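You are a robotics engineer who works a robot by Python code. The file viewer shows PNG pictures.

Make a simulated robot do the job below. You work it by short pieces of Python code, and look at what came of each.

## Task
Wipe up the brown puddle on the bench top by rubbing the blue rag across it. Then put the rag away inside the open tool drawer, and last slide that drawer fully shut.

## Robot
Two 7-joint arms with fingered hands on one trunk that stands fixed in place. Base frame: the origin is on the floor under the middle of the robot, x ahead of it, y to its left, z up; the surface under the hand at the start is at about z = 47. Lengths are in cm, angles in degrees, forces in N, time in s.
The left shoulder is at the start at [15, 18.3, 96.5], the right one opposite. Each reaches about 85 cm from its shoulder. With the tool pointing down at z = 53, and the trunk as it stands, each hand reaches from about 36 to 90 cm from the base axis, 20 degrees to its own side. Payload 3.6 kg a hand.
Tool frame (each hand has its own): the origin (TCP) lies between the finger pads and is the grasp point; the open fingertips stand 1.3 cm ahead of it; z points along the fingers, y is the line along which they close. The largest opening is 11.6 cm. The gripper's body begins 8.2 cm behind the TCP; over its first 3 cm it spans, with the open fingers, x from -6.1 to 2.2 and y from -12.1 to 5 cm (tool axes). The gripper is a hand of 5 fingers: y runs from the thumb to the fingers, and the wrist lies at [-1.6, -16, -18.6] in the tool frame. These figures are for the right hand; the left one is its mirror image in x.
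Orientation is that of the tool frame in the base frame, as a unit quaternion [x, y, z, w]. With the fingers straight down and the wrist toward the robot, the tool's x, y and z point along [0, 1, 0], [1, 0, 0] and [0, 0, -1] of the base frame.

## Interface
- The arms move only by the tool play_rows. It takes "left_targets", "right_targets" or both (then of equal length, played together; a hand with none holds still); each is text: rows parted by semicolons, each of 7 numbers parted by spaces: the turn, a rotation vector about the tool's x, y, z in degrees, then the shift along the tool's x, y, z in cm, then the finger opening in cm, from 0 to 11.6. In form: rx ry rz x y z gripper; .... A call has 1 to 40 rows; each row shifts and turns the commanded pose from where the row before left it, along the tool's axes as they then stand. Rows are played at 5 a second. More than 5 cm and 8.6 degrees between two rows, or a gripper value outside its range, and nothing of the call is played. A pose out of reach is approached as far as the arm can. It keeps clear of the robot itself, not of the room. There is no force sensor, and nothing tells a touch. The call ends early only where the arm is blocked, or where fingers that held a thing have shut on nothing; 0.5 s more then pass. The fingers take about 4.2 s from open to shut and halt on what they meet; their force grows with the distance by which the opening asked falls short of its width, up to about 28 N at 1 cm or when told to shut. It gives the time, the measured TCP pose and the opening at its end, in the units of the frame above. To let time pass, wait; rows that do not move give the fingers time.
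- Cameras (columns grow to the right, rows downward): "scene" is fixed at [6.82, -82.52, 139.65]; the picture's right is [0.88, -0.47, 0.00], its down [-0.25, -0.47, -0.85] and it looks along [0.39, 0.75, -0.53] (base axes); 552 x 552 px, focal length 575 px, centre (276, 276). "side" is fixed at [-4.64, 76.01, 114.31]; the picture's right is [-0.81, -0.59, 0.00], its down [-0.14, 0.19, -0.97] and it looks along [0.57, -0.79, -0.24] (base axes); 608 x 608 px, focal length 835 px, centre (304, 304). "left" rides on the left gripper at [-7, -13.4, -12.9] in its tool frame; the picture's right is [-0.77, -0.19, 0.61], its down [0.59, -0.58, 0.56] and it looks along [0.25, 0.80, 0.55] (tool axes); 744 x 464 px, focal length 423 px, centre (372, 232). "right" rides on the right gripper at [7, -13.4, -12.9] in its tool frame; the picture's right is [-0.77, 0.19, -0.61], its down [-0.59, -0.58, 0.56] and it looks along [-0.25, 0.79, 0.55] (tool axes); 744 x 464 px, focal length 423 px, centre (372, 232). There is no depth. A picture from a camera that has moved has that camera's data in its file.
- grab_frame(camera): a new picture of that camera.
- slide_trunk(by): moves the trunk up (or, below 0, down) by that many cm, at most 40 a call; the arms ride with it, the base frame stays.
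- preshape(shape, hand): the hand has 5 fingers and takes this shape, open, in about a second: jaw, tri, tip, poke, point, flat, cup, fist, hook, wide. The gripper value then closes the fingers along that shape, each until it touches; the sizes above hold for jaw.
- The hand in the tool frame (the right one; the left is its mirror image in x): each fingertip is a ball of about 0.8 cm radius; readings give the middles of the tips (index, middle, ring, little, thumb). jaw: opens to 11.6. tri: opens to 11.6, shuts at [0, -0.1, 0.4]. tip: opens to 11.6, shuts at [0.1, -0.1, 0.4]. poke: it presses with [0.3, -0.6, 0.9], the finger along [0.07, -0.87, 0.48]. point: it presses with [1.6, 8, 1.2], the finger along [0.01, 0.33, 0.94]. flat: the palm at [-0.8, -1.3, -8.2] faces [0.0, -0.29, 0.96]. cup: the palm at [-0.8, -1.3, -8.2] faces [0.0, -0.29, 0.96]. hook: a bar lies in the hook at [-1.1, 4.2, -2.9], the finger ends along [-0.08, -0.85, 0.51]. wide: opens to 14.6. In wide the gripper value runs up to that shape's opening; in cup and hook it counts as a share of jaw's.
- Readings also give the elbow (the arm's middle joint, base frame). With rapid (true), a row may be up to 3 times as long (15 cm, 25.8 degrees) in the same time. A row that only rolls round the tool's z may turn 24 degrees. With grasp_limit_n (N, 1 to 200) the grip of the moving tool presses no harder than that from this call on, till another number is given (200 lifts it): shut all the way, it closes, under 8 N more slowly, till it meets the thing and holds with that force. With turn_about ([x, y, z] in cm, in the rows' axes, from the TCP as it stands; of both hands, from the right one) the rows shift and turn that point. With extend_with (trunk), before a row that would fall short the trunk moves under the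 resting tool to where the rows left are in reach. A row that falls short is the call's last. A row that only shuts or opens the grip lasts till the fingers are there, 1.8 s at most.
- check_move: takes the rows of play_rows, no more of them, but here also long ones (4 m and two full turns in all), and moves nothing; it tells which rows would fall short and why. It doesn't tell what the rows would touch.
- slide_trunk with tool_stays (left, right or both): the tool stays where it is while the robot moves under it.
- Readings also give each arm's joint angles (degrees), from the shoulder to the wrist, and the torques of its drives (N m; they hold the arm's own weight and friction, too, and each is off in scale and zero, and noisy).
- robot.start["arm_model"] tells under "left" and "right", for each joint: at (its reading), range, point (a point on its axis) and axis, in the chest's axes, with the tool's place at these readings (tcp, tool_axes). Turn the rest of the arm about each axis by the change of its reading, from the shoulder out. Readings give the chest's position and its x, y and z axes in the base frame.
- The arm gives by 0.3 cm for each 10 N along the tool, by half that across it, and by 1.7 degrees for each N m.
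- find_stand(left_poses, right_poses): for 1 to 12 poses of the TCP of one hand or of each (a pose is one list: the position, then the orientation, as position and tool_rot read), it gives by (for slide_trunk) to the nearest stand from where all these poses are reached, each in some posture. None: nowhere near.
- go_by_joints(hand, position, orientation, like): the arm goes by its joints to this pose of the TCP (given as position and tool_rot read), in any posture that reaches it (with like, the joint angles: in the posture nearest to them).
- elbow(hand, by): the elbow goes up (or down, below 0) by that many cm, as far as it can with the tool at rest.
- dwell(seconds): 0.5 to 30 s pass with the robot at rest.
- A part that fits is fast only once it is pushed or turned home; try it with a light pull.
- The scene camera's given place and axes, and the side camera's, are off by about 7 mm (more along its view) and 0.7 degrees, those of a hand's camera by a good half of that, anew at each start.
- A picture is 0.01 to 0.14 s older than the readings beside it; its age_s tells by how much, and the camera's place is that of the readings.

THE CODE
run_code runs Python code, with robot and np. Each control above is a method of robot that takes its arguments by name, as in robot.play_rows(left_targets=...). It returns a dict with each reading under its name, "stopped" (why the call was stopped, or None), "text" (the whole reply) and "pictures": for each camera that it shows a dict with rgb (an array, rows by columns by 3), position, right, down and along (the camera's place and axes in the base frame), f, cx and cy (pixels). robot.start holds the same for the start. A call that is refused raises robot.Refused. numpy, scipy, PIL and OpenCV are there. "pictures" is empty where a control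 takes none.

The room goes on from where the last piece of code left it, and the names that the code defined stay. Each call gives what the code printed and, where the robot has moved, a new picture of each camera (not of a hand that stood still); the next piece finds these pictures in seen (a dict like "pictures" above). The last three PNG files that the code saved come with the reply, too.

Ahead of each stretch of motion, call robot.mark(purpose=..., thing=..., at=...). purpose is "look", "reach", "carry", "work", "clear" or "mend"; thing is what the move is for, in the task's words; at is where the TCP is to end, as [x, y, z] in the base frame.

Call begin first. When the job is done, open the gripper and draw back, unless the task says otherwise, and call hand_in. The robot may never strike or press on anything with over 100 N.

Request:
begin()

```text
The code runs in /workdir/runs/start0.
t: 0.0
left_position: [56.01, 10.89, 113.47]
left_tool_rot: [0.706, 0.708, 0.0, 0.001]
left_finger_gap: 11.61
left_shape: jaw
left_fingertips: [[-0.91, 6.65, 0.45], [0.97, 6.63, 0.52], [2.77, 6.59, -0.02], [4.44, 6.6, -1.98], [0.01, -6.75, 0.38]]
left_joint angles: [132.3, 63.0, -41.5, 97.7, 78.1, -115.2, 57.9]
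left_joint torques: [12.32, 1.64, 5.3, -1.4, -1.1, 0.73, 0.1]
left_elbow: [37.65, 33.33, 111.94]
right_position: [48.23, -35.06, 114.76]
right_tool_rot: [0.707, 0.707, -0.001, 0.0]
right_finger_gap: 11.62
right_shape: jaw
right_fingertips: [[0.91, 6.64, 0.52], [-0.99, 6.59, 0.52], [-2.89, 6.6, 0.0], [-4.4, 6.57, -1.94], [0.01, -6.71, 0.43]]
right_joint angles: [40.6, 120.2, 34.7, 89.0, 107.5, -94.4, 23.0]
right_joint torques: [5.44, 11.26, 5.08, -3.3, -0.42, 1.47, -0.04]
right_elbow: [16.2, -45.28, 110.91]
trunk travel left (down, up): [-14.0, 62.3]
chest position: [10.63, 0.01, 94.74]
chest axes: [[0.9353, 0.0004, -0.354], [-0.0004, 1.0, 0.0002], [0.354, 0.0, 0.9353]]
at 0 s; pictures: scene, right, left, side
```

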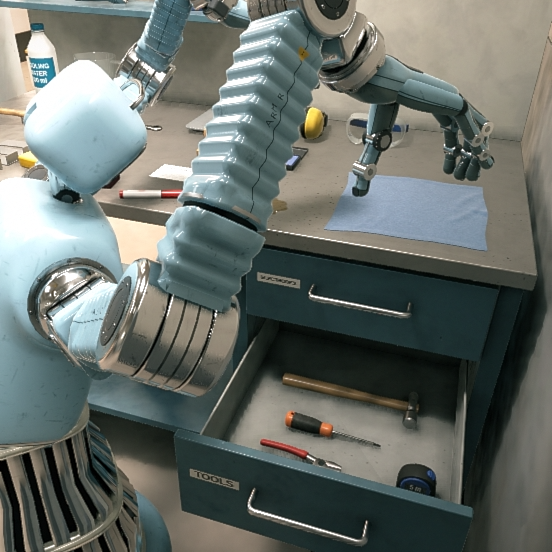

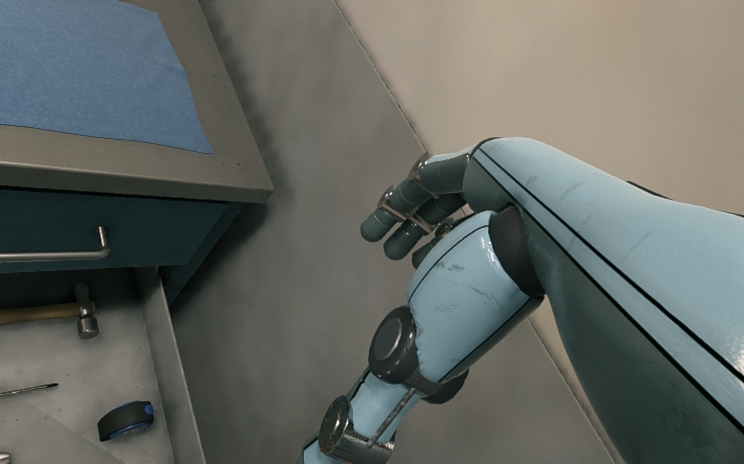

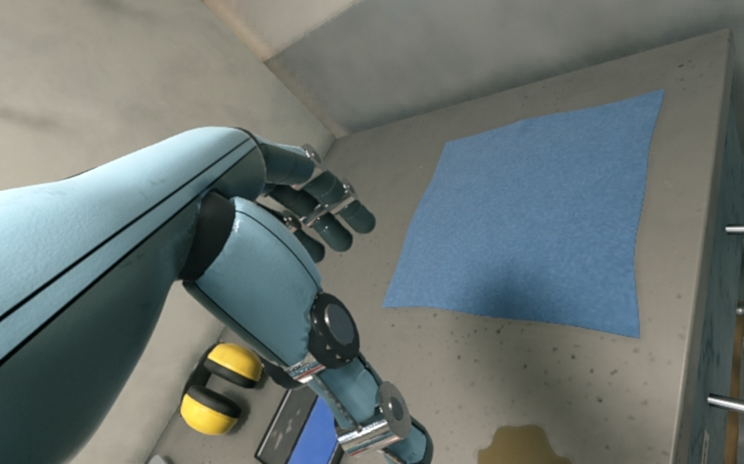

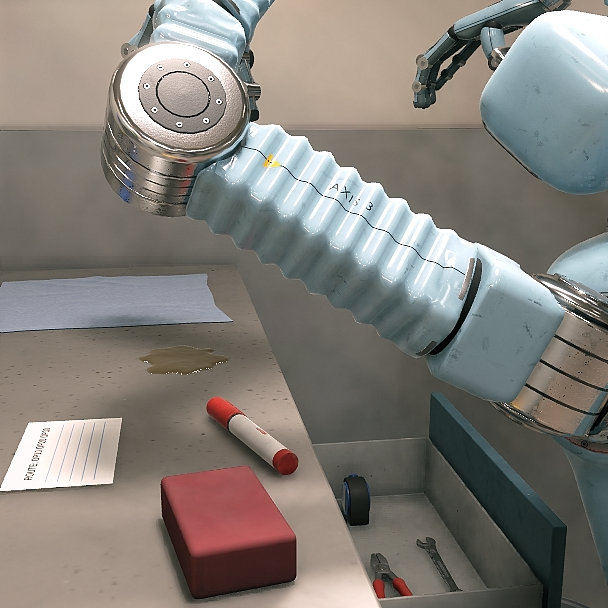

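```python
import numpy as np, json
from PIL import Image
S=robot.start
print(S.keys())
for k,p in S['pictures'].items():
    print(k,{a:(np.round(b,4).tolist() if a!='rgb' else b.shape) for a,b in p.items()})
    Image.fromarray(p['rgb']).resize((p['rgb'].shape[1]*2,p['rgb'].shape[0]*2),Image.LANCZOS).save(f's0_{k}.png')
print(json.dumps(S['arm_model'],default=lambda x:np.array(x).tolist()))
print(S['text'])
```

```text
dict_keys(['stopped', 'text', 't', 'left_position', 'left_tool_rot', 'left_finger_gap', 'left_shape', 'left_fingertips', 'left_joint angles', 'left_joint torques', 'left_elbow', 'right_position', 'right_tool_rot', 'right_finger_gap', 'right_shape', 'right_fingertips', 'right_joint angles', 'right_joint torques', 'right_elbow', 'trunk travel left (down, up)', 'chest position', 'chest axes', 'pictures', 'arm_model'])
scene {'position': [6.82, -82.52, 139.65], 'right': [0.8844, -0.4666, 0.0], 'down': [-0.249, -0.472, -0.8457], 'along': [0.3946, 0.748, -0.5336], 'f': 575.2, 'cx': 276.0, 'cy': 276.0, 'age_s': 0.032, 'rgb': (552, 552, 3)}
right {'position': [34.82, -28.14, 127.56], 'right': [0.1893, -0.7686, 0.6111], 'down': [-0.5756, -0.591, -0.5651], 'along': [0.7955, -0.2449, -0.5543], 'f': 423.4, 'cx': 372.0, 'cy': 232.0, 'age_s': 0.052, 'rgb': (464, 744, 3)}
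left {'position': [42.65, 3.87, 126.41], 'right': [-0.1856, -0.7697, -0.6108], 'down': [-0.5775, 0.5885, -0.5659], 'along': [0.7949, 0.2478, -0.5537], 'f': 423.4, 'cx': 372.0, 'cy': 232.0, 'age_s': 0.024, 'rgb': (464, 744, 3)}
side {'position': [-4.64, 76.01, 114.31], 'right': [-0.8084, -0.5886, 0.0], 'down': [-0.1392, 0.1911, -0.9717], 'along': [0.5719, -0.7855, -0.2364], 'f': 835.2, 'cx': 304.0, 'cy': 304.0, 'age_s': 0.021, 'rgb': (608, 608, 3)}
{"left": {"at": [132.29, 62.95, -41.47, 97.7, 78.14, -115.17, 57.85], "range": [[-66.0, 170.0], [-23.0, 147.0], [-147.0, 147.0], [2.0, 144.0], [-164.0, 164.0], [-115.0, 115.0], [-172.0, 172.0]], "point": [[1.96, 12.47, 0.0], [3.44, 18.28, 3.21], [8.27, 23.39, 9.39], [19.09, 33.27, 25.85], [18.48, 27.52, 33.59], [14.15, 12.51, 45.41], [19.28, 12.51, 43.41]], "axis": [[0.0001, -0.9554, -0.2954], [-0.6732, -0.2185, 0.7065], [-0.5158, -0.5458, -0.6603], [0.8428, -0.4615, -0.277], [0.2212, 0.7662, -0.6034], [-0.307, -0.5325, -0.7888], [-0.9319, -0.0002, 0.3628]], "slides": [false, false, false, false, false, false, false], "tcp": [35.72, 10.9, 33.65], "tool_axes": [[-0.0004, 1.0, -0.0004], [0.9353, 0.0005, 0.3539], [0.3539, -0.0002, -0.9353]]}, "right": {"at": [40.56, 120.22, 34.7, 89.01, 107.5, -94.44, 22.96], "range": [[-66.0, 170.0], [-23.0, 147.0], [-147.0, 147.0], [2.0, 144.0], [-164.0, 164.0], [-115.0, 115.0], [-172.0, 172.0]], "point": [[1.96, -12.44, 0.0], [3.26, -19.1, 0.47], [1.89, -27.34, 4.69], [-0.55, -45.38, 17.11], [1.41, -44.37, 26.52], [6.52, -36.73, 43.82], [11.65, -36.73, 41.82]], "axis": [[-0.0002, -0.9553, 0.2957], [-0.7594, -0.1922, -0.6215], [-0.1469, -0.88, 0.4516], [-0.9534, 0.2476, 0.1724], [0.2609, 0.39, 0.8831], [0.1424, -0.9203, 0.3644], [0.9318, 0.0004, -0.3631]], "slides": [false, false, false, false,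 false, false, false], "tcp": [28.09, -35.11, 32.05], "tool_axes": [[-0.0008, 1.0, -0.001], [0.9354, 0.0011, 0.3536], [0.3536, -0.0006, -0.9354]]}}
t: 0.0
left_position: [56.01, 10.89, 113.47]
left_tool_rot: [0.706, 0.708, 0.0, 0.001]
left_finger_gap: 11.61
left_shape: jaw
left_fingertips: [[-0.91, 6.65, 0.45], [0.97, 6.63, 0.52], [2.77, 6.59, -0.02], [4.44, 6.6, -1.98], [0.01, -6.75, 0.38]]
left_joint angles: [132.3, 63.0, -41.5, 97.7, 78.1, -115.2, 57.9]
left_joint torques: [12.32, 1.64, 5.3, -1.4, -1.1, 0.73, 0.1]
left_elbow: [37.65, 33.33, 111.94]
right_position: [48.23, -35.06, 114.76]
right_tool_rot: [0.707, 0.707, -0.001, 0.0]
right_finger_gap: 11.62
right_shape: jaw
right_fingertips: [[0.91, 6.64, 0.52], [-0.99, 6.59, 0.52], [-2.89, 6.6, 0.0], [-4.4, 6.57, -1.94], [0.01, -6.71, 0.43]]
right_joint angles: [40.6, 120.2, 34.7, 89.0, 107.5, -94.4, 23.0]
right_joint torques: [5.44, 11.26, 5.08, -3.3, -0.42, 1.47, -0.04]
right_elbow: [16.2, -45.28, 110.91]
trunk travel left (down, up): [-14.0, 62.3]
chest position: [10.63, 0.01, 94.74]
chest axes: [[0.9353, 0.0004, -0.354], [-0.0004, 1.0, 0.0002], [0.354, 0.0, 0.9353]]
at 0 s; pictures: s0_right.png, s0_left.png, s0_side.png
```

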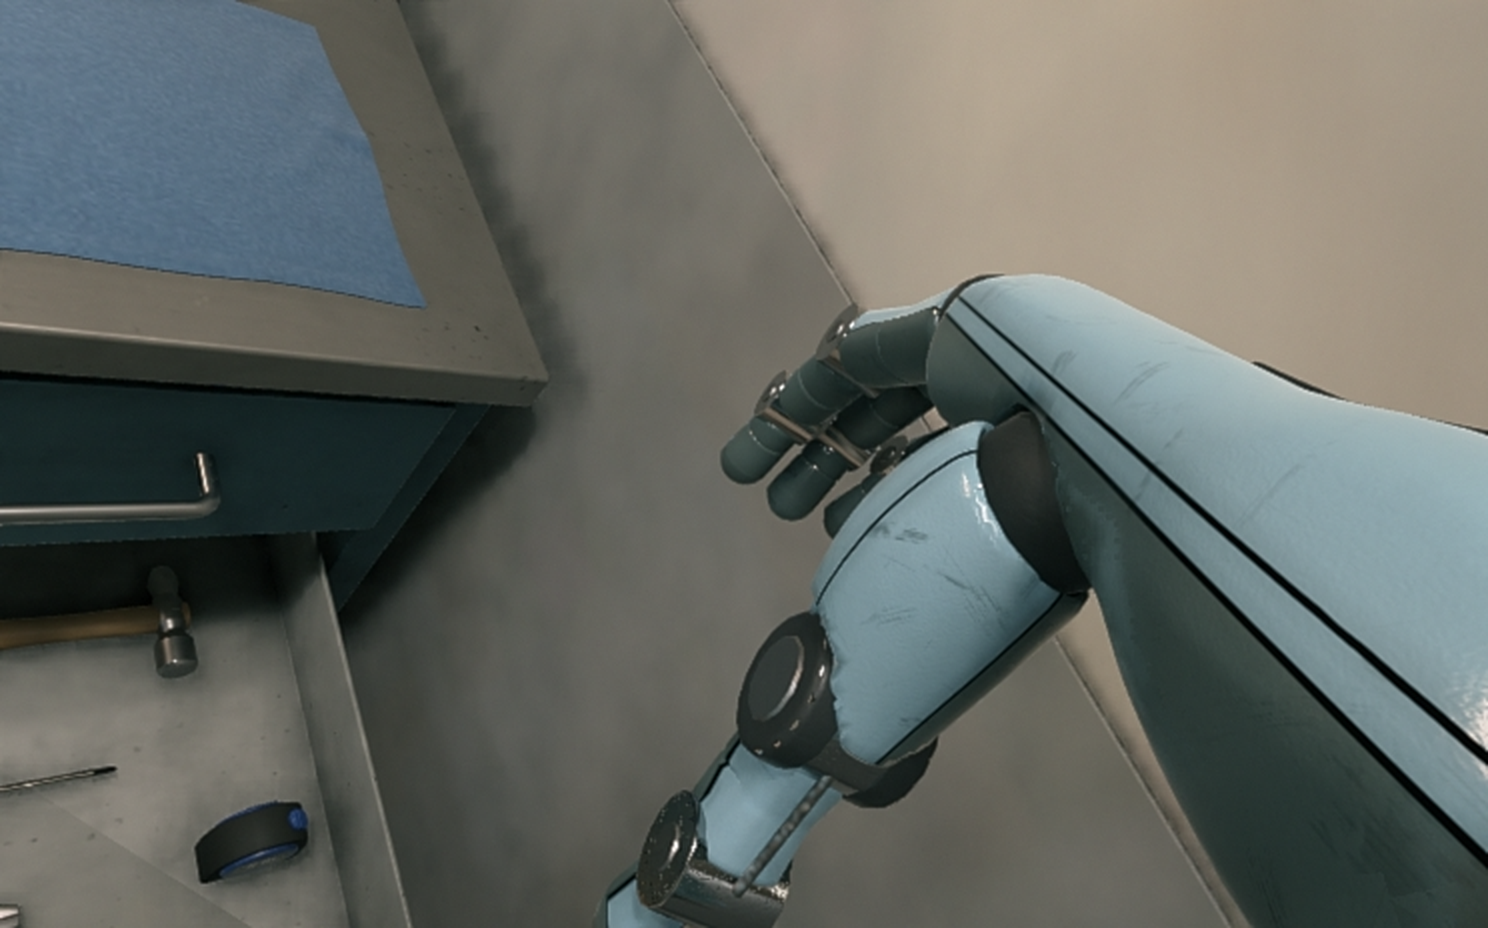

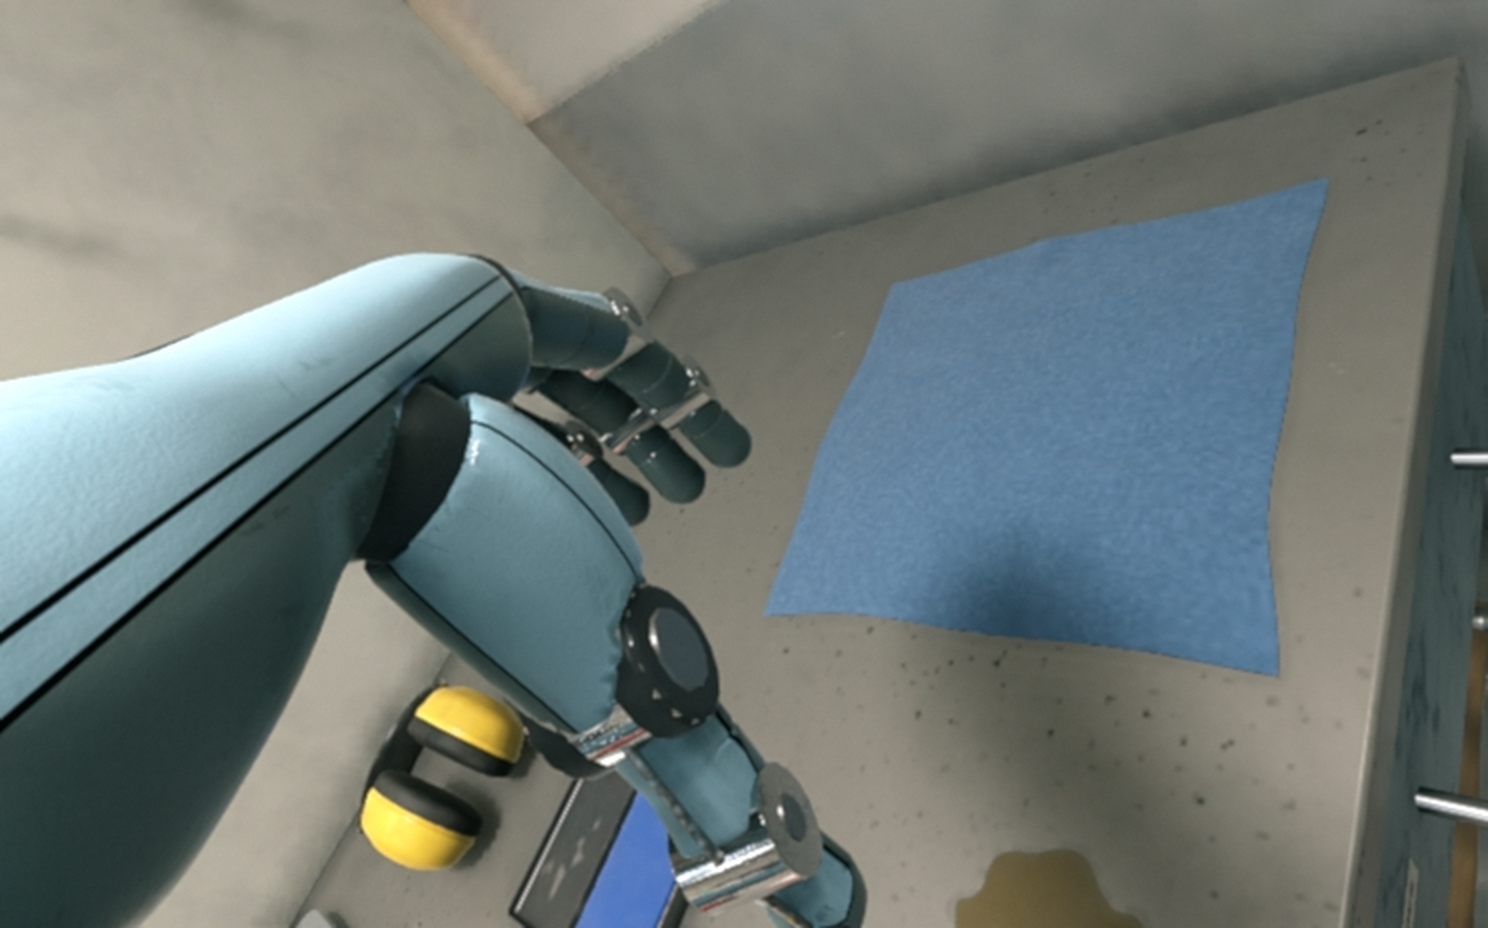

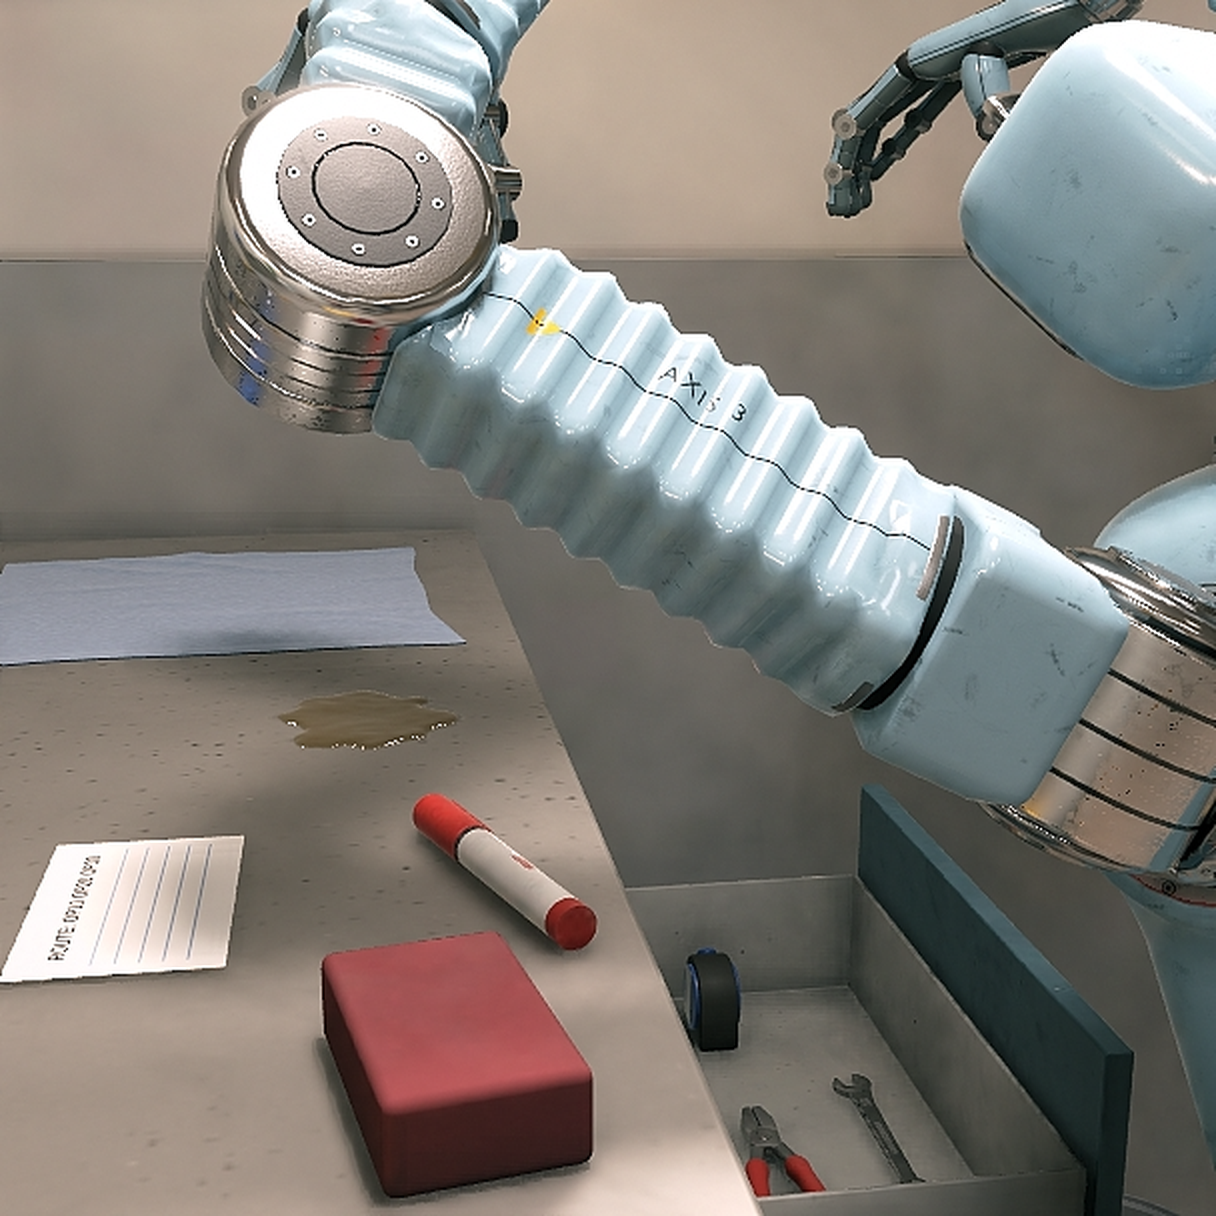

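View /workdir/runs/start0/s0_scene.png

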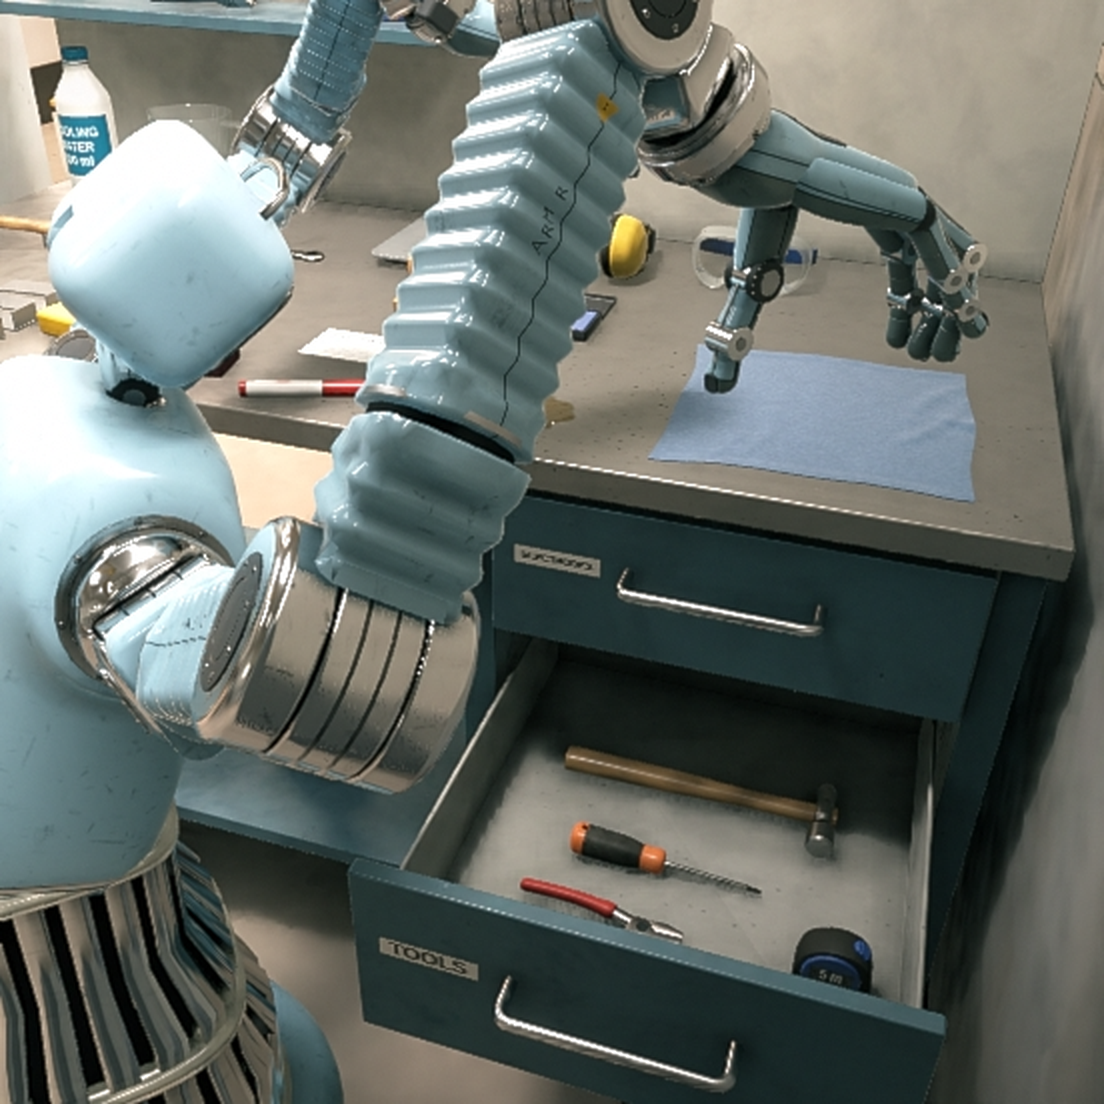

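```python
from scipy.spatial.transform import Rotation as R
P0=S['pictures']
def ray(p,u,v):
    d=np.array(p['along'])+np.array(p['right'])*(u-p['cx'])/p['f']+np.array(p['down'])*(v-p['cy'])/p['f']
    return np.array(p['position'],float),d/np.linalg.norm(d)
def proj(p,X):
    d=np.array(X,float)-np.array(p['position'])
    z=d@np.array(p['along'])
    return np.stack([p['cx']+p['f']*(d@np.array(p['right']))/z,p['cy']+p['f']*(d@np.array(p['down']))/z],-1)
def tri(obs):
    A=np.zeros((3,3));b=np.zeros(3)
    for p,u,v in obs:
        o,d=ray(p,u,v);M=np.eye(3)-np.outer(d,d);A+=M;b+=M@o
    X=np.linalg.solve(A,b)
    return X,[np.round(proj(p,X)-[u,v],1).tolist() for p,u,v in obs]
def onz(p,u,v,z):
    o,d=ray(p,u,v);return o+d*(z-o[2])/d[2]
pts={'ragA':dict(scene=(973,499),right=(425,306),left=(1327,181),side=(414,548)),
'ragB':dict(scene=(650,457),left=(1278,675),side=(465,642)),
'ragC':dict(scene=(697,346),left=(766,613)),
'ragD':dict(scene=(966,375),left=(891,285),right=(316,27),side=(5,564)),
'bench':dict(scene=(1074,549),right=(547,379),left=(1458,58),side=(476,530)),
'hammerface':dict(scene=(820,847),right=(176,662)),
'drFR':dict(scene=(945,1019),side=(880,785)),
'drFL':dict(scene=(349,866),side=(1133,1052)),
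'tapebtn':dict(scene=(861,947),right=(297,819),side=(706,950)),
'sdtip':dict(scene=(761,891),right=(116,769)),
'uphandleR':dict(scene=(819,608),right=(203,457)),
'updrBR':dict(scene=(958,724),right=(373,529)),
'updrTR':dict(scene=(997,575),right=(457,406)),
}
for k,v in pts.items():
    X,e=tri([(P0[c],u/2,w/2) for c,(u,w) in v.items()]);print(k,np.round(X,1),e)
```

```text
ragA [ 83.9 -19.3  87.8] [[0.5, -1.9], [2.7, -0.2], [3.6, 5.1], [-1.1, -0.4]]
ragB [61.4  0.6 88. ] [[0.2, 0.3], [2.2, 1.8], [-1.5, -1.1]]
ragC [82.2 23.  87.7] [[0.8, -0.8], [0.7, 1.8]]
ragD [105.1   3.1  87.5] [[-0.1, -3.0], [2.8, 2.9], [2.7, 0.6], [-0.9, 1.0]]
bench [ 86.  -29.   87.4] [[0.4, -3.2], [3.4, 0.4], [5.8, 5.8], [-2.2, 0.1]]
hammerface [ 73.9 -18.2  46.5] [[1.7, -0.6], [-2.3, 1.5]]
drFR [ 57.2 -48.9  65.2] [[-0.7, 0.9], [-0.7, -0.6]]
drFL [ 23.2 -14.6  65.6] [[-0.8, 0.6], [-1.2, -0.6]]
tapebtn [ 65.  -33.9  52.9] [[2.1, -1.7], [-1.5, 1.5], [1.0, 1.1]]
sdtip [ 64.2 -20.5  47. ] [[1.7, -0.5], [-2.6, 1.6]]
uphandleR [ 71.8 -14.4  76.2] [[0.4, -0.3], [-0.7, 0.5]]
updrBR [ 82.6 -24.7  65.3] [[1.1, -0.7], [-1.3, 1.0]]
updrTR [ 82.7 -24.6  82.6] [[0.1, -0.2], [-0.2, 0.2]]
at 0 s; pictures: none, as the robot has not moved
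```

```python
from PIL import ImageDraw
def tipsW(r,h):
    Rm=R.from_quat(r[h+'_tool_rot']).as_matrix()
    return np.array(r[h+'_position'])+np.array(r[h+'_fingertips'])@Rm.T
def crop(p,box,sc,name,marks=None,circ=None,grid=10,gamma=None):
    rgb=p['rgb']
    if gamma: rgb=(255*(rgb/255.)**gamma).astype(np.uint8)
    im=Image.fromarray(rgb).crop(box).resize((int((box[2]-box[0])*sc),int((box[3]-box[1])*sc)),Image.BICUBIC)
    d=ImageDraw.Draw(im)
    if grid:
        for x in range(int(np.ceil(box[0]/grid))*grid,box[2],grid):
            d.line([((x-box[0])*sc,0),((x-box[0])*sc,8)],fill=(255,255,0));d.text(((x-box[0])*sc+2,8),str(x),fill=(255,255,0))
        for y in range(int(np.ceil(box[1]/grid))*grid,box[3],grid):
            d.line([(0,(y-box[1])*sc),(8,(y-box[1])*sc)],fill=(255,255,0));d.text((10,(y-box[1])*sc-4),str(y),fill=(255,255,0))
    if marks is not None:
        for u,v in marks:
            x,y=(u-box[0])*sc,(v-box[1])*sc
            d.line([(x-5,y),(x+5,y)],fill=(255,0,0));d.line([(x,y-5),(x,y+5)],fill=(255,0,0))
    if circ is not None:
        for X in circ:
            u,v=proj(p,X);r=0.8*p['f']/((np.array(X)-p['position'])@np.array(p['along']))*sc
            x,y=(u-box[0])*sc,(v-box[1])*sc
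            d.ellipse([x-r,y-r,x+r,y+r],outline=(255,0,0))
    if name: im.save(name)
    return im
TR=tipsW(S,'right');TL=tipsW(S,'left')
crop(P0['scene'],(330,110,510,260),6,'a.png',circ=TR)
a=crop(P0['side'],(400,50,460,120),8,None,circ=TR);b=crop(P0['side'],(230,60,290,130),8,None,circ=TL)
im=Image.new('RGB',(960,560));im.paste(a,(0,0));im.paste(b,(480,0));im.save('b.png')
a=crop(P0['right'],(340,190,440,280),6,None,circ=TR);b=crop(P0['left'],(290,190,390,280),6,None,circ=TL)
im=Image.new('RGB',(1200,540));im.paste(a,(0,0));im.paste(b,(600,0));im.save('c.png')
```

```text
at 0 s; pictures: a.png, b.png, c.png
```

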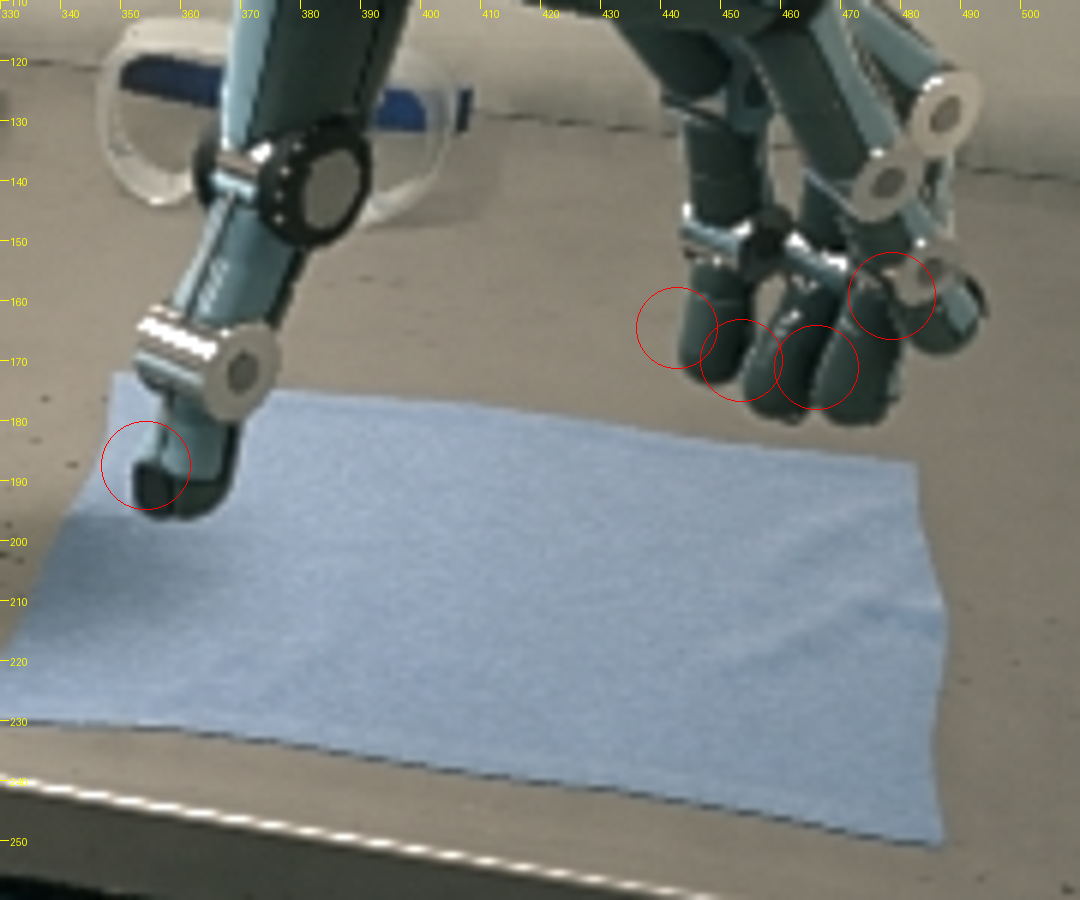

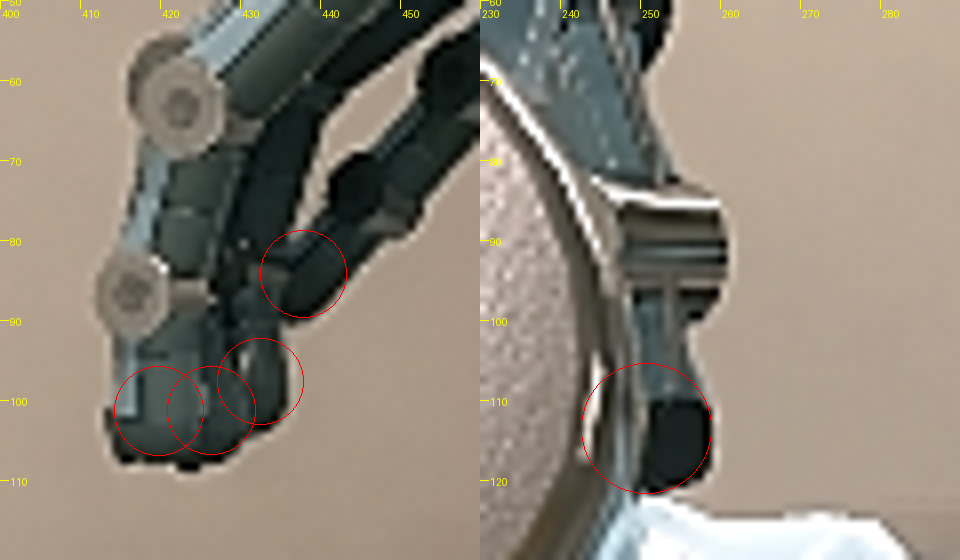

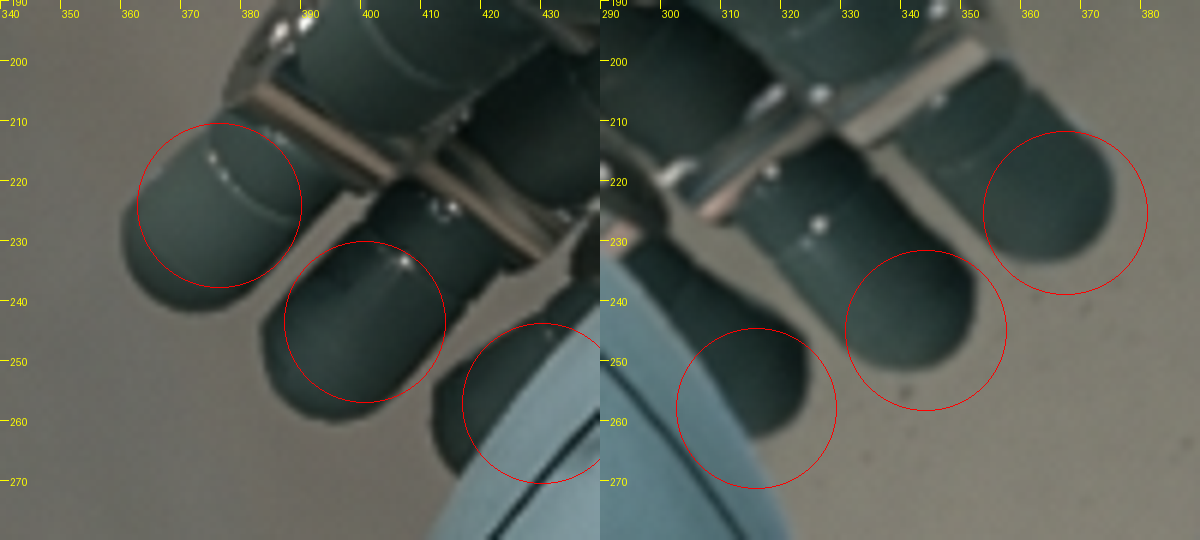

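```python
def sheet(items,name,r=12,sc=10,cols=5,gamma=None):
    W=2*r*sc
    rows=(len(items)+cols-1)//cols
    im=Image.new('RGB',(cols*W,rows*W))
    for i,(lab,p,u,v) in enumerate(items):
        u0,v0=int(round(u)),int(round(v))
        c=crop(p,(u0-r,v0-r,u0+r,v0+r),sc,None,marks=[(u,v)],grid=5,gamma=gamma)
        ImageDraw.Draw(c).text((30,W-14),f'{lab} {u:.1f},{v:.1f}',fill=(0,255,0))
        im.paste(c,((i%cols)*W,(i//cols)*W))
    im.save(name)
items=[(k+' '+c,P0[c],u/2,w/2) for k,v in pts.items() for c,(u,w) in v.items()]
sheet(items[:17],'a.png',gamma=0.8);sheet(items[17:],'b.png',gamma=0.7)
crop(P0['side'],(100,290,280,400),7,'c.png')
```

```text
at 0 s; pictures: a.png, b.png, c.png
```

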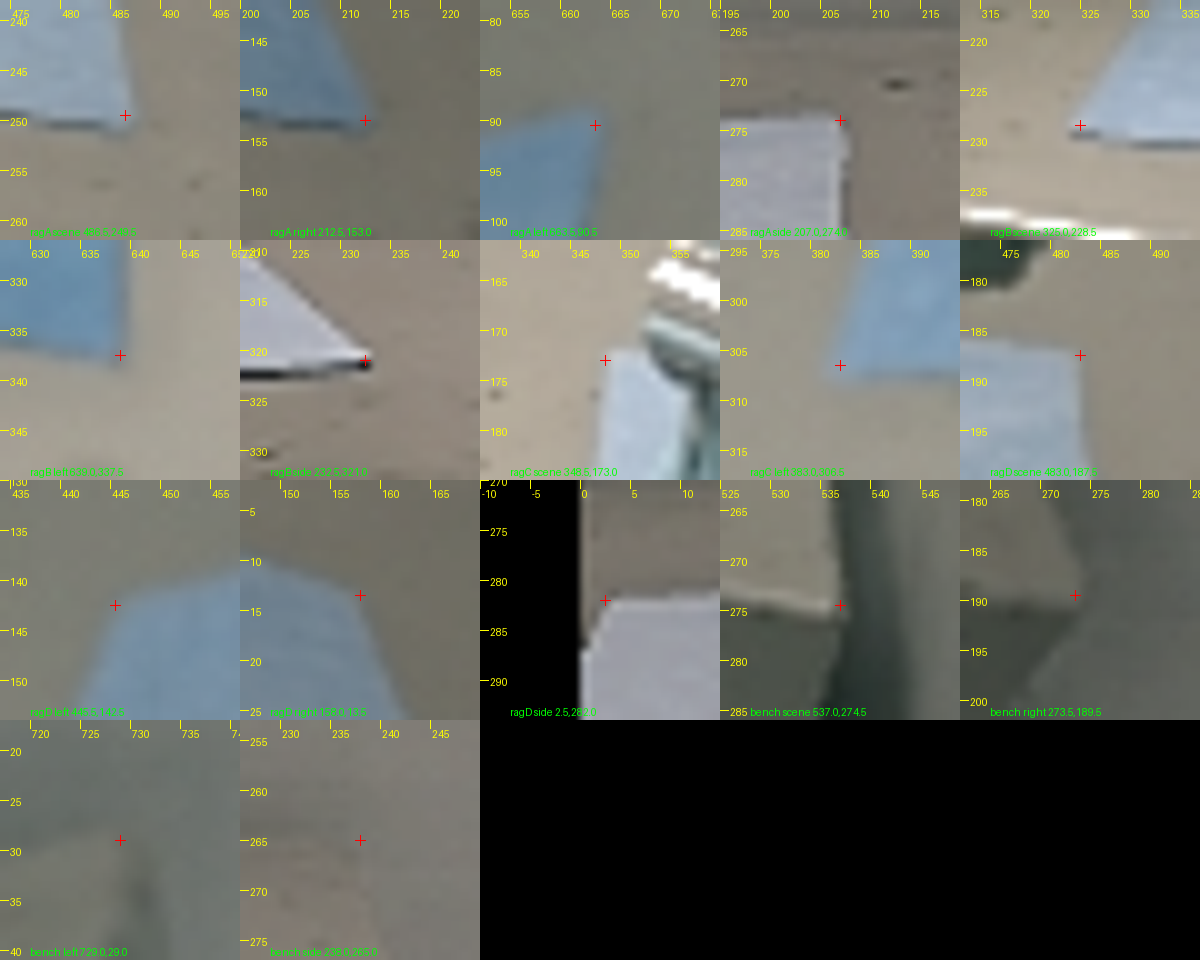

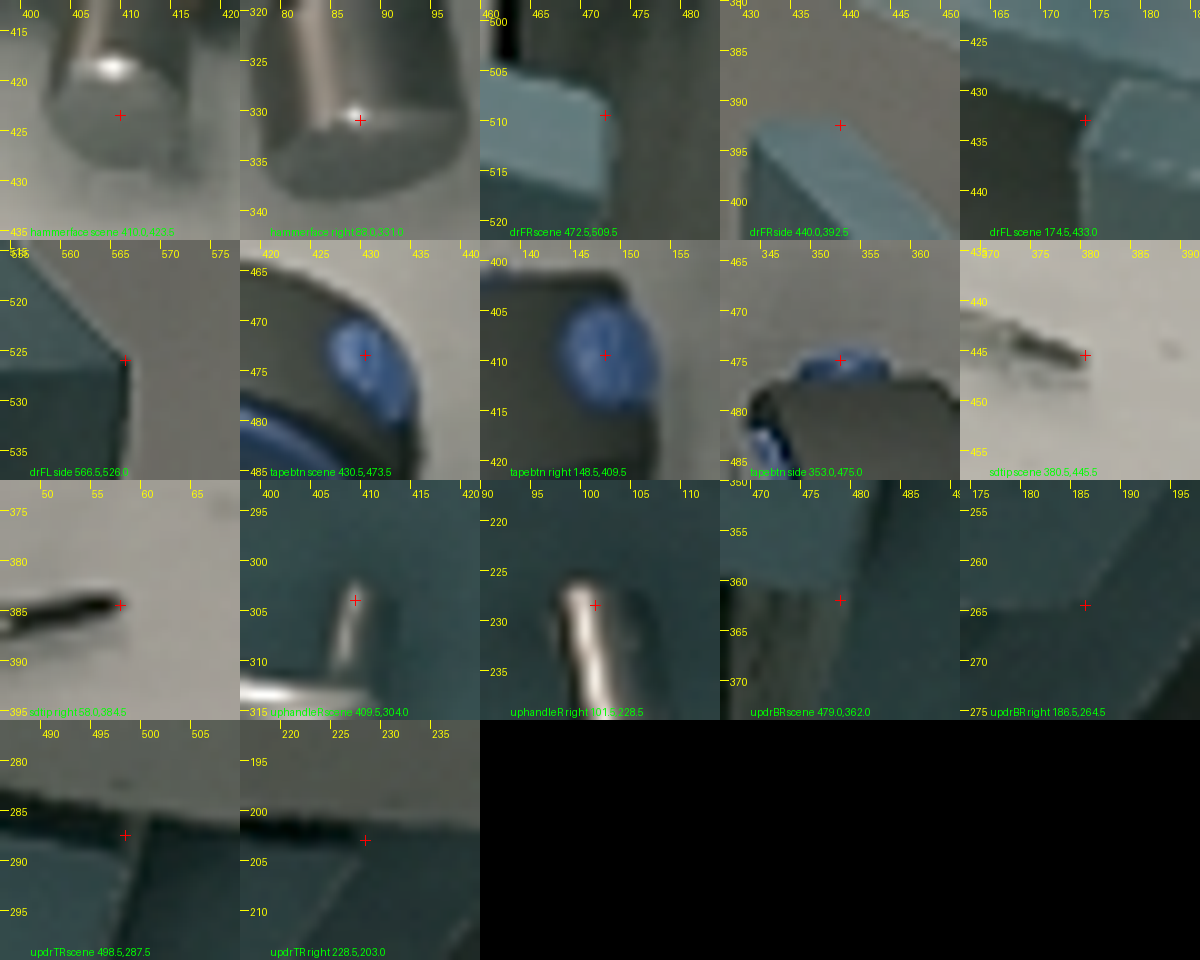

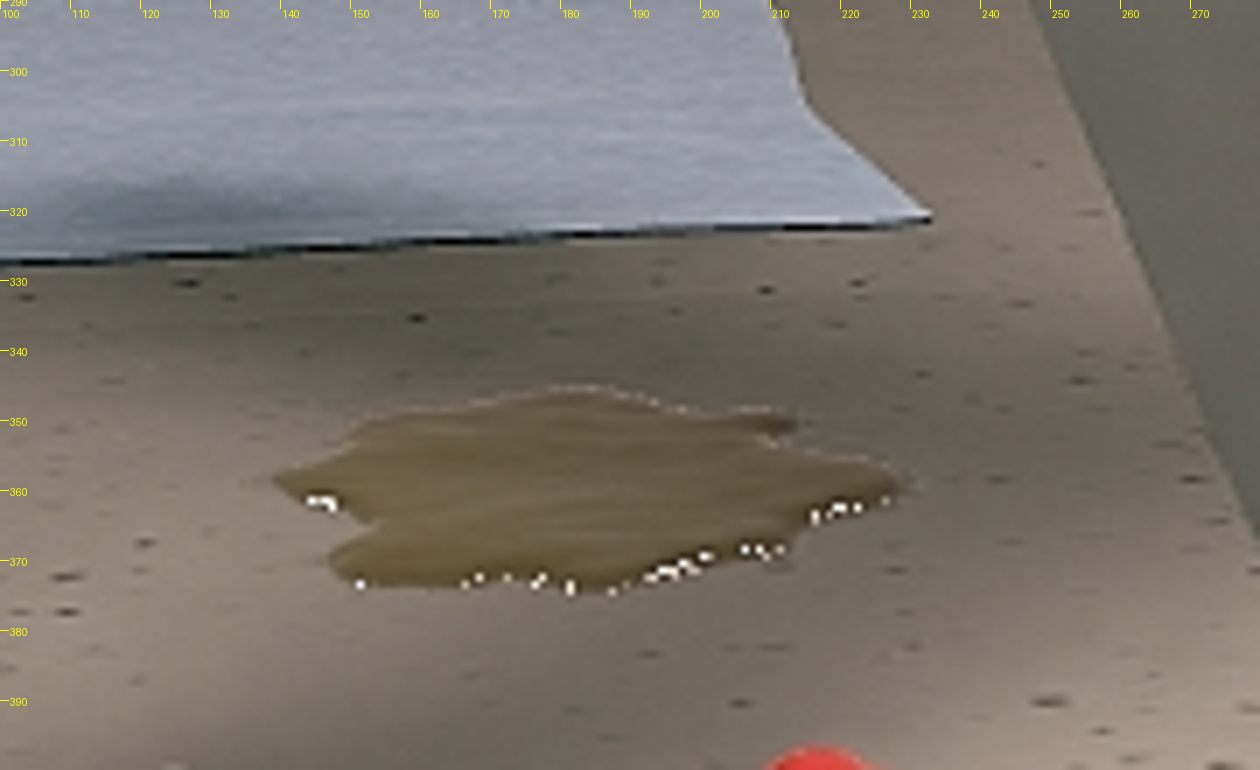

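```python
from scipy.optimize import least_squares
CAMS=['scene','side','left','right']
CORR={c:np.zeros(6) for c in CAMS}
def fix(p,c,corr=None):
    x=(corr or CORR)[c]
    M=np.array([p['right'],p['down'],p['along']]).T
    M2=M@R.from_rotvec(np.radians(x[:3])).as_matrix()
    q=dict(p);q['position']=np.array(p['position'])+M@x[3:];q['right'],q['down'],q['along']=M2.T
    return q
OBS={'ragA':dict(scene=(487.3,250.3),right=(213.3,153.6),left=(664.5,89),side=(207.3,273.6)),
'ragB':dict(scene=(323.8,228.9),left=(639.9,338.6),side=(233.3,321)),
'ragC':dict(scene=(348.6,171.8),left=(381.7,307.8)),
'ragD':dict(scene=(482.8,187.1),left=(445.6,142),right=(157.7,13.5),side=(2.5,281.7)),
'bench':dict(scene=(537.3,275),right=(274.5,189.8),left=(729.5,28.5)),
'hammerface':dict(scene=(409.6,423.2),right=(88.7,334.8)),
'drFR':dict(scene=(472.8,517.5),side=(440,392.3)),
'drFRin':dict(scene=(473,508.3),side=(431,392.8)),
'drFL':dict(scene=(174.3,436.3),side=(566.8,526.2)),
'tapebtn':dict(scene=(431,474),right=(148.8,409.3),side=(353.3,475.5)),
'sdtip':dict(scene=(380.5,446.2),right=(58,384.3)),
'updrBR':dict(scene=(479.5,361.8),right=(186.5,264.8)),
'updrTR':dict(scene=(499,290),right=(228.3,204)),
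}
FE={k:[(c,P0[c],u,v) for c,(u,v) in d.items()] for k,d in OBS.items()}
KN=[('scene',P0['scene'],TR[i],uv,1.2) for i,uv in enumerate([(449.3,167.8),(460,173.8),(472.3,174),(486.5,162),(360.5,189.5)])]
KN+=[('side',P0['side'],TR[0],(419,102.5),1.2),('side',P0['side'],TL[4],(250.5,114),1.5),
('right',P0['right'],TR[0],(372.5,229.5),1.5),('right',P0['right'],TR[1],(395.8,247.8),1.5),
('left',P0['left'],TL[0],(363,221.3),1.5),('left',P0['left'],TL[1],(340.5,239.5),1.5)]
PLANE={'ragA':0.2,'ragB':0.2,'ragC':0.2,'ragD':0.2,'bench':-0.1}
def bundle():
    names=list(FE)
    X0=[tri([(p,u,v) for c,p,u,v in FE[k]])[0] for k in names]
    x0=np.concatenate([np.zeros(24),[87.5],np.ravel(X0)])
    def res(x):
        corr={c:x[6*i:6*i+6] for i,c in enumerate(CAMS)};r=[]
        for c in CAMS:
            s=1 if c in('scene','side') else 0.55
            r+=list(corr[c]/(s*np.array([.45,.45,.45,.45,.45,.7])))
        for j,k in enumerate(names):
            X=x[25+3*j:28+3*j]
            for c,p,u,v in FE[k]: r+=list((proj(fix(p,c,corr),X)-[u,v])/0.6)
            if k in PLANE: r.append((X[2]-x[24]-PLANE[k])/0.08)
        for c,p,X,uv,s in KN: r+=list((proj(fix(p,c,corr),X)-uv)/s)
        return np.array(r)
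    o=least_squares(res,x0,loss='soft_l1')
    cov=np.linalg.inv(o.jac.T@o.jac)
    for i,c in enumerate(CAMS): CORR[c]=o.x[6*i:6*i+6];print(c,np.round(CORR[c],2))
    print('h',o.x[24],np.sqrt(cov[24,24]),'cost',o.cost)
    out={}
    for j,k in enumerate(names):
        X=o.x[25+3*j:28+3*j];out[k]=X
        print(k,np.round(X,2),[np.round(proj(fix(p,c),X)-[u,v],1).tolist() for c,p,u,v in FE[k]])
    print([np.round(proj(fix(p,c),X)-uv,1).tolist() for c,p,X,uv,s in KN])
    return o.x[24],out
H,PT=bundle()
import cv2
def topmap(p,z,x0=30,x1=120,y0=-35,y1=55,s=10,name=None):
    xs=np.arange(x1,x0,-1/s);ys=np.arange(y1,y0,-1/s)
    X,Y=np.meshgrid(xs,ys,indexing='ij');W=np.stack([X,Y,np.full_like(X,z)],-1)
    uv=proj(p,W).astype(np.float32)-0.5
    im=cv2.remap(p['rgb'],uv[...,0],uv[...,1],cv2.INTER_CUBIC)
    im[((W-p['position'])@np.array(p['along']))<=0]=0
    im=Image.fromarray(im);d=ImageDraw.Draw(im)
    for x in range(int(np.ceil(x0/10))*10,x1+1,10):
        for y in range(int(np.ceil(y0/10))*10,y1+1,10):
            u,v=(y1-y)*s,(x1-x)*s;d.line([(u-4,v),(u+4,v)],fill=(255,255,0));d.line([(u,v-4),(u,v+4)],fill=(255,255,0));d.text((u+3,v+2),f'{x},{y}',fill=(255,255,0))
    if name: im.save(name)
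    return im
F0={c:fix(P0[c],c) for c in CAMS}
topmap(F0['side'],H,name='a.png');topmap(F0['left'],H,name='b.png');topmap(F0['scene'],H,name='c.png')
```

```text
scene [ 0.01  0.29 -1.32 -0.64  0.03  0.59]
side [ 0.22  0.05  0.08 -0.06  0.15  0.6 ]
left [-0.19  0.04  0.4   0.23  0.22 -0.17]
right [-0.03  0.04 -0.01  0.24 -0.27 -0.3 ]
h 88.02858407450279 0.17106555830419695 cost 10.75852179369169
ragA [ 83.41 -19.22  88.28] [[0.1, 0.3], [0.0, 0.2], [0.1, 0.3], [-0.4, -0.2]]
ragB [60.79  0.77 88.24] [[-0.1, -0.1], [-0.0, -0.1], [0.1, 0.2]]
ragC [81.17 22.94 88.24] [[0.1, 0.3], [-0.1, 0.1]]
ragD [104.16   3.11  88.2 ] [[0.1, -0.2], [-0.2, -0.0], [-0.0, -0.1], [0.2, 0.1]]
bench [ 85.68 -28.7   87.88] [[-0.1, -0.4], [0.1, -0.1], [0.1, -0.0]]
hammerface [ 72.92 -19.09  48.76] [[-0.3, 0.1], [0.1, -0.1]]
drFR [ 57.42 -49.39  65.37] [[-0.0, 0.0], [-0.0, -0.0]]
drFRin [ 58.56 -48.24  65.37] [[0.0, -0.0], [0.0, 0.0]]
drFL [ 23.53 -15.55  65.37] [[-0.0, 0.0], [-0.0, -0.0]]
tapebtn [ 65.21 -33.98  53.46] [[0.1, -0.0], [-0.1, 0.1], [-0.1, -0.0]]
sdtip [ 64.53 -20.66  47.57] [[0.3, -0.1], [-0.1, 0.1]]
updrBR [ 82.05 -24.89  66.77] [[-0.1, 0.1], [0.1, -0.1]]
updrTR [ 82.21 -24.74  83.34] [[0.1, -0.1], [-0.1, 0.1]]
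[[-0.2, -0.1], [-0.0, -0.4], [0.3, 0.9], [-0.6, 1.1], [-0.4, -0.9], [0.8, 0.0], [-0.4, 0.1], [-0.2, -0.8], [0.6, 0.0], [0.4, -0.9], [0.0, 0.6]]
at 0 s; pictures: a.png, b.png, c.png
```

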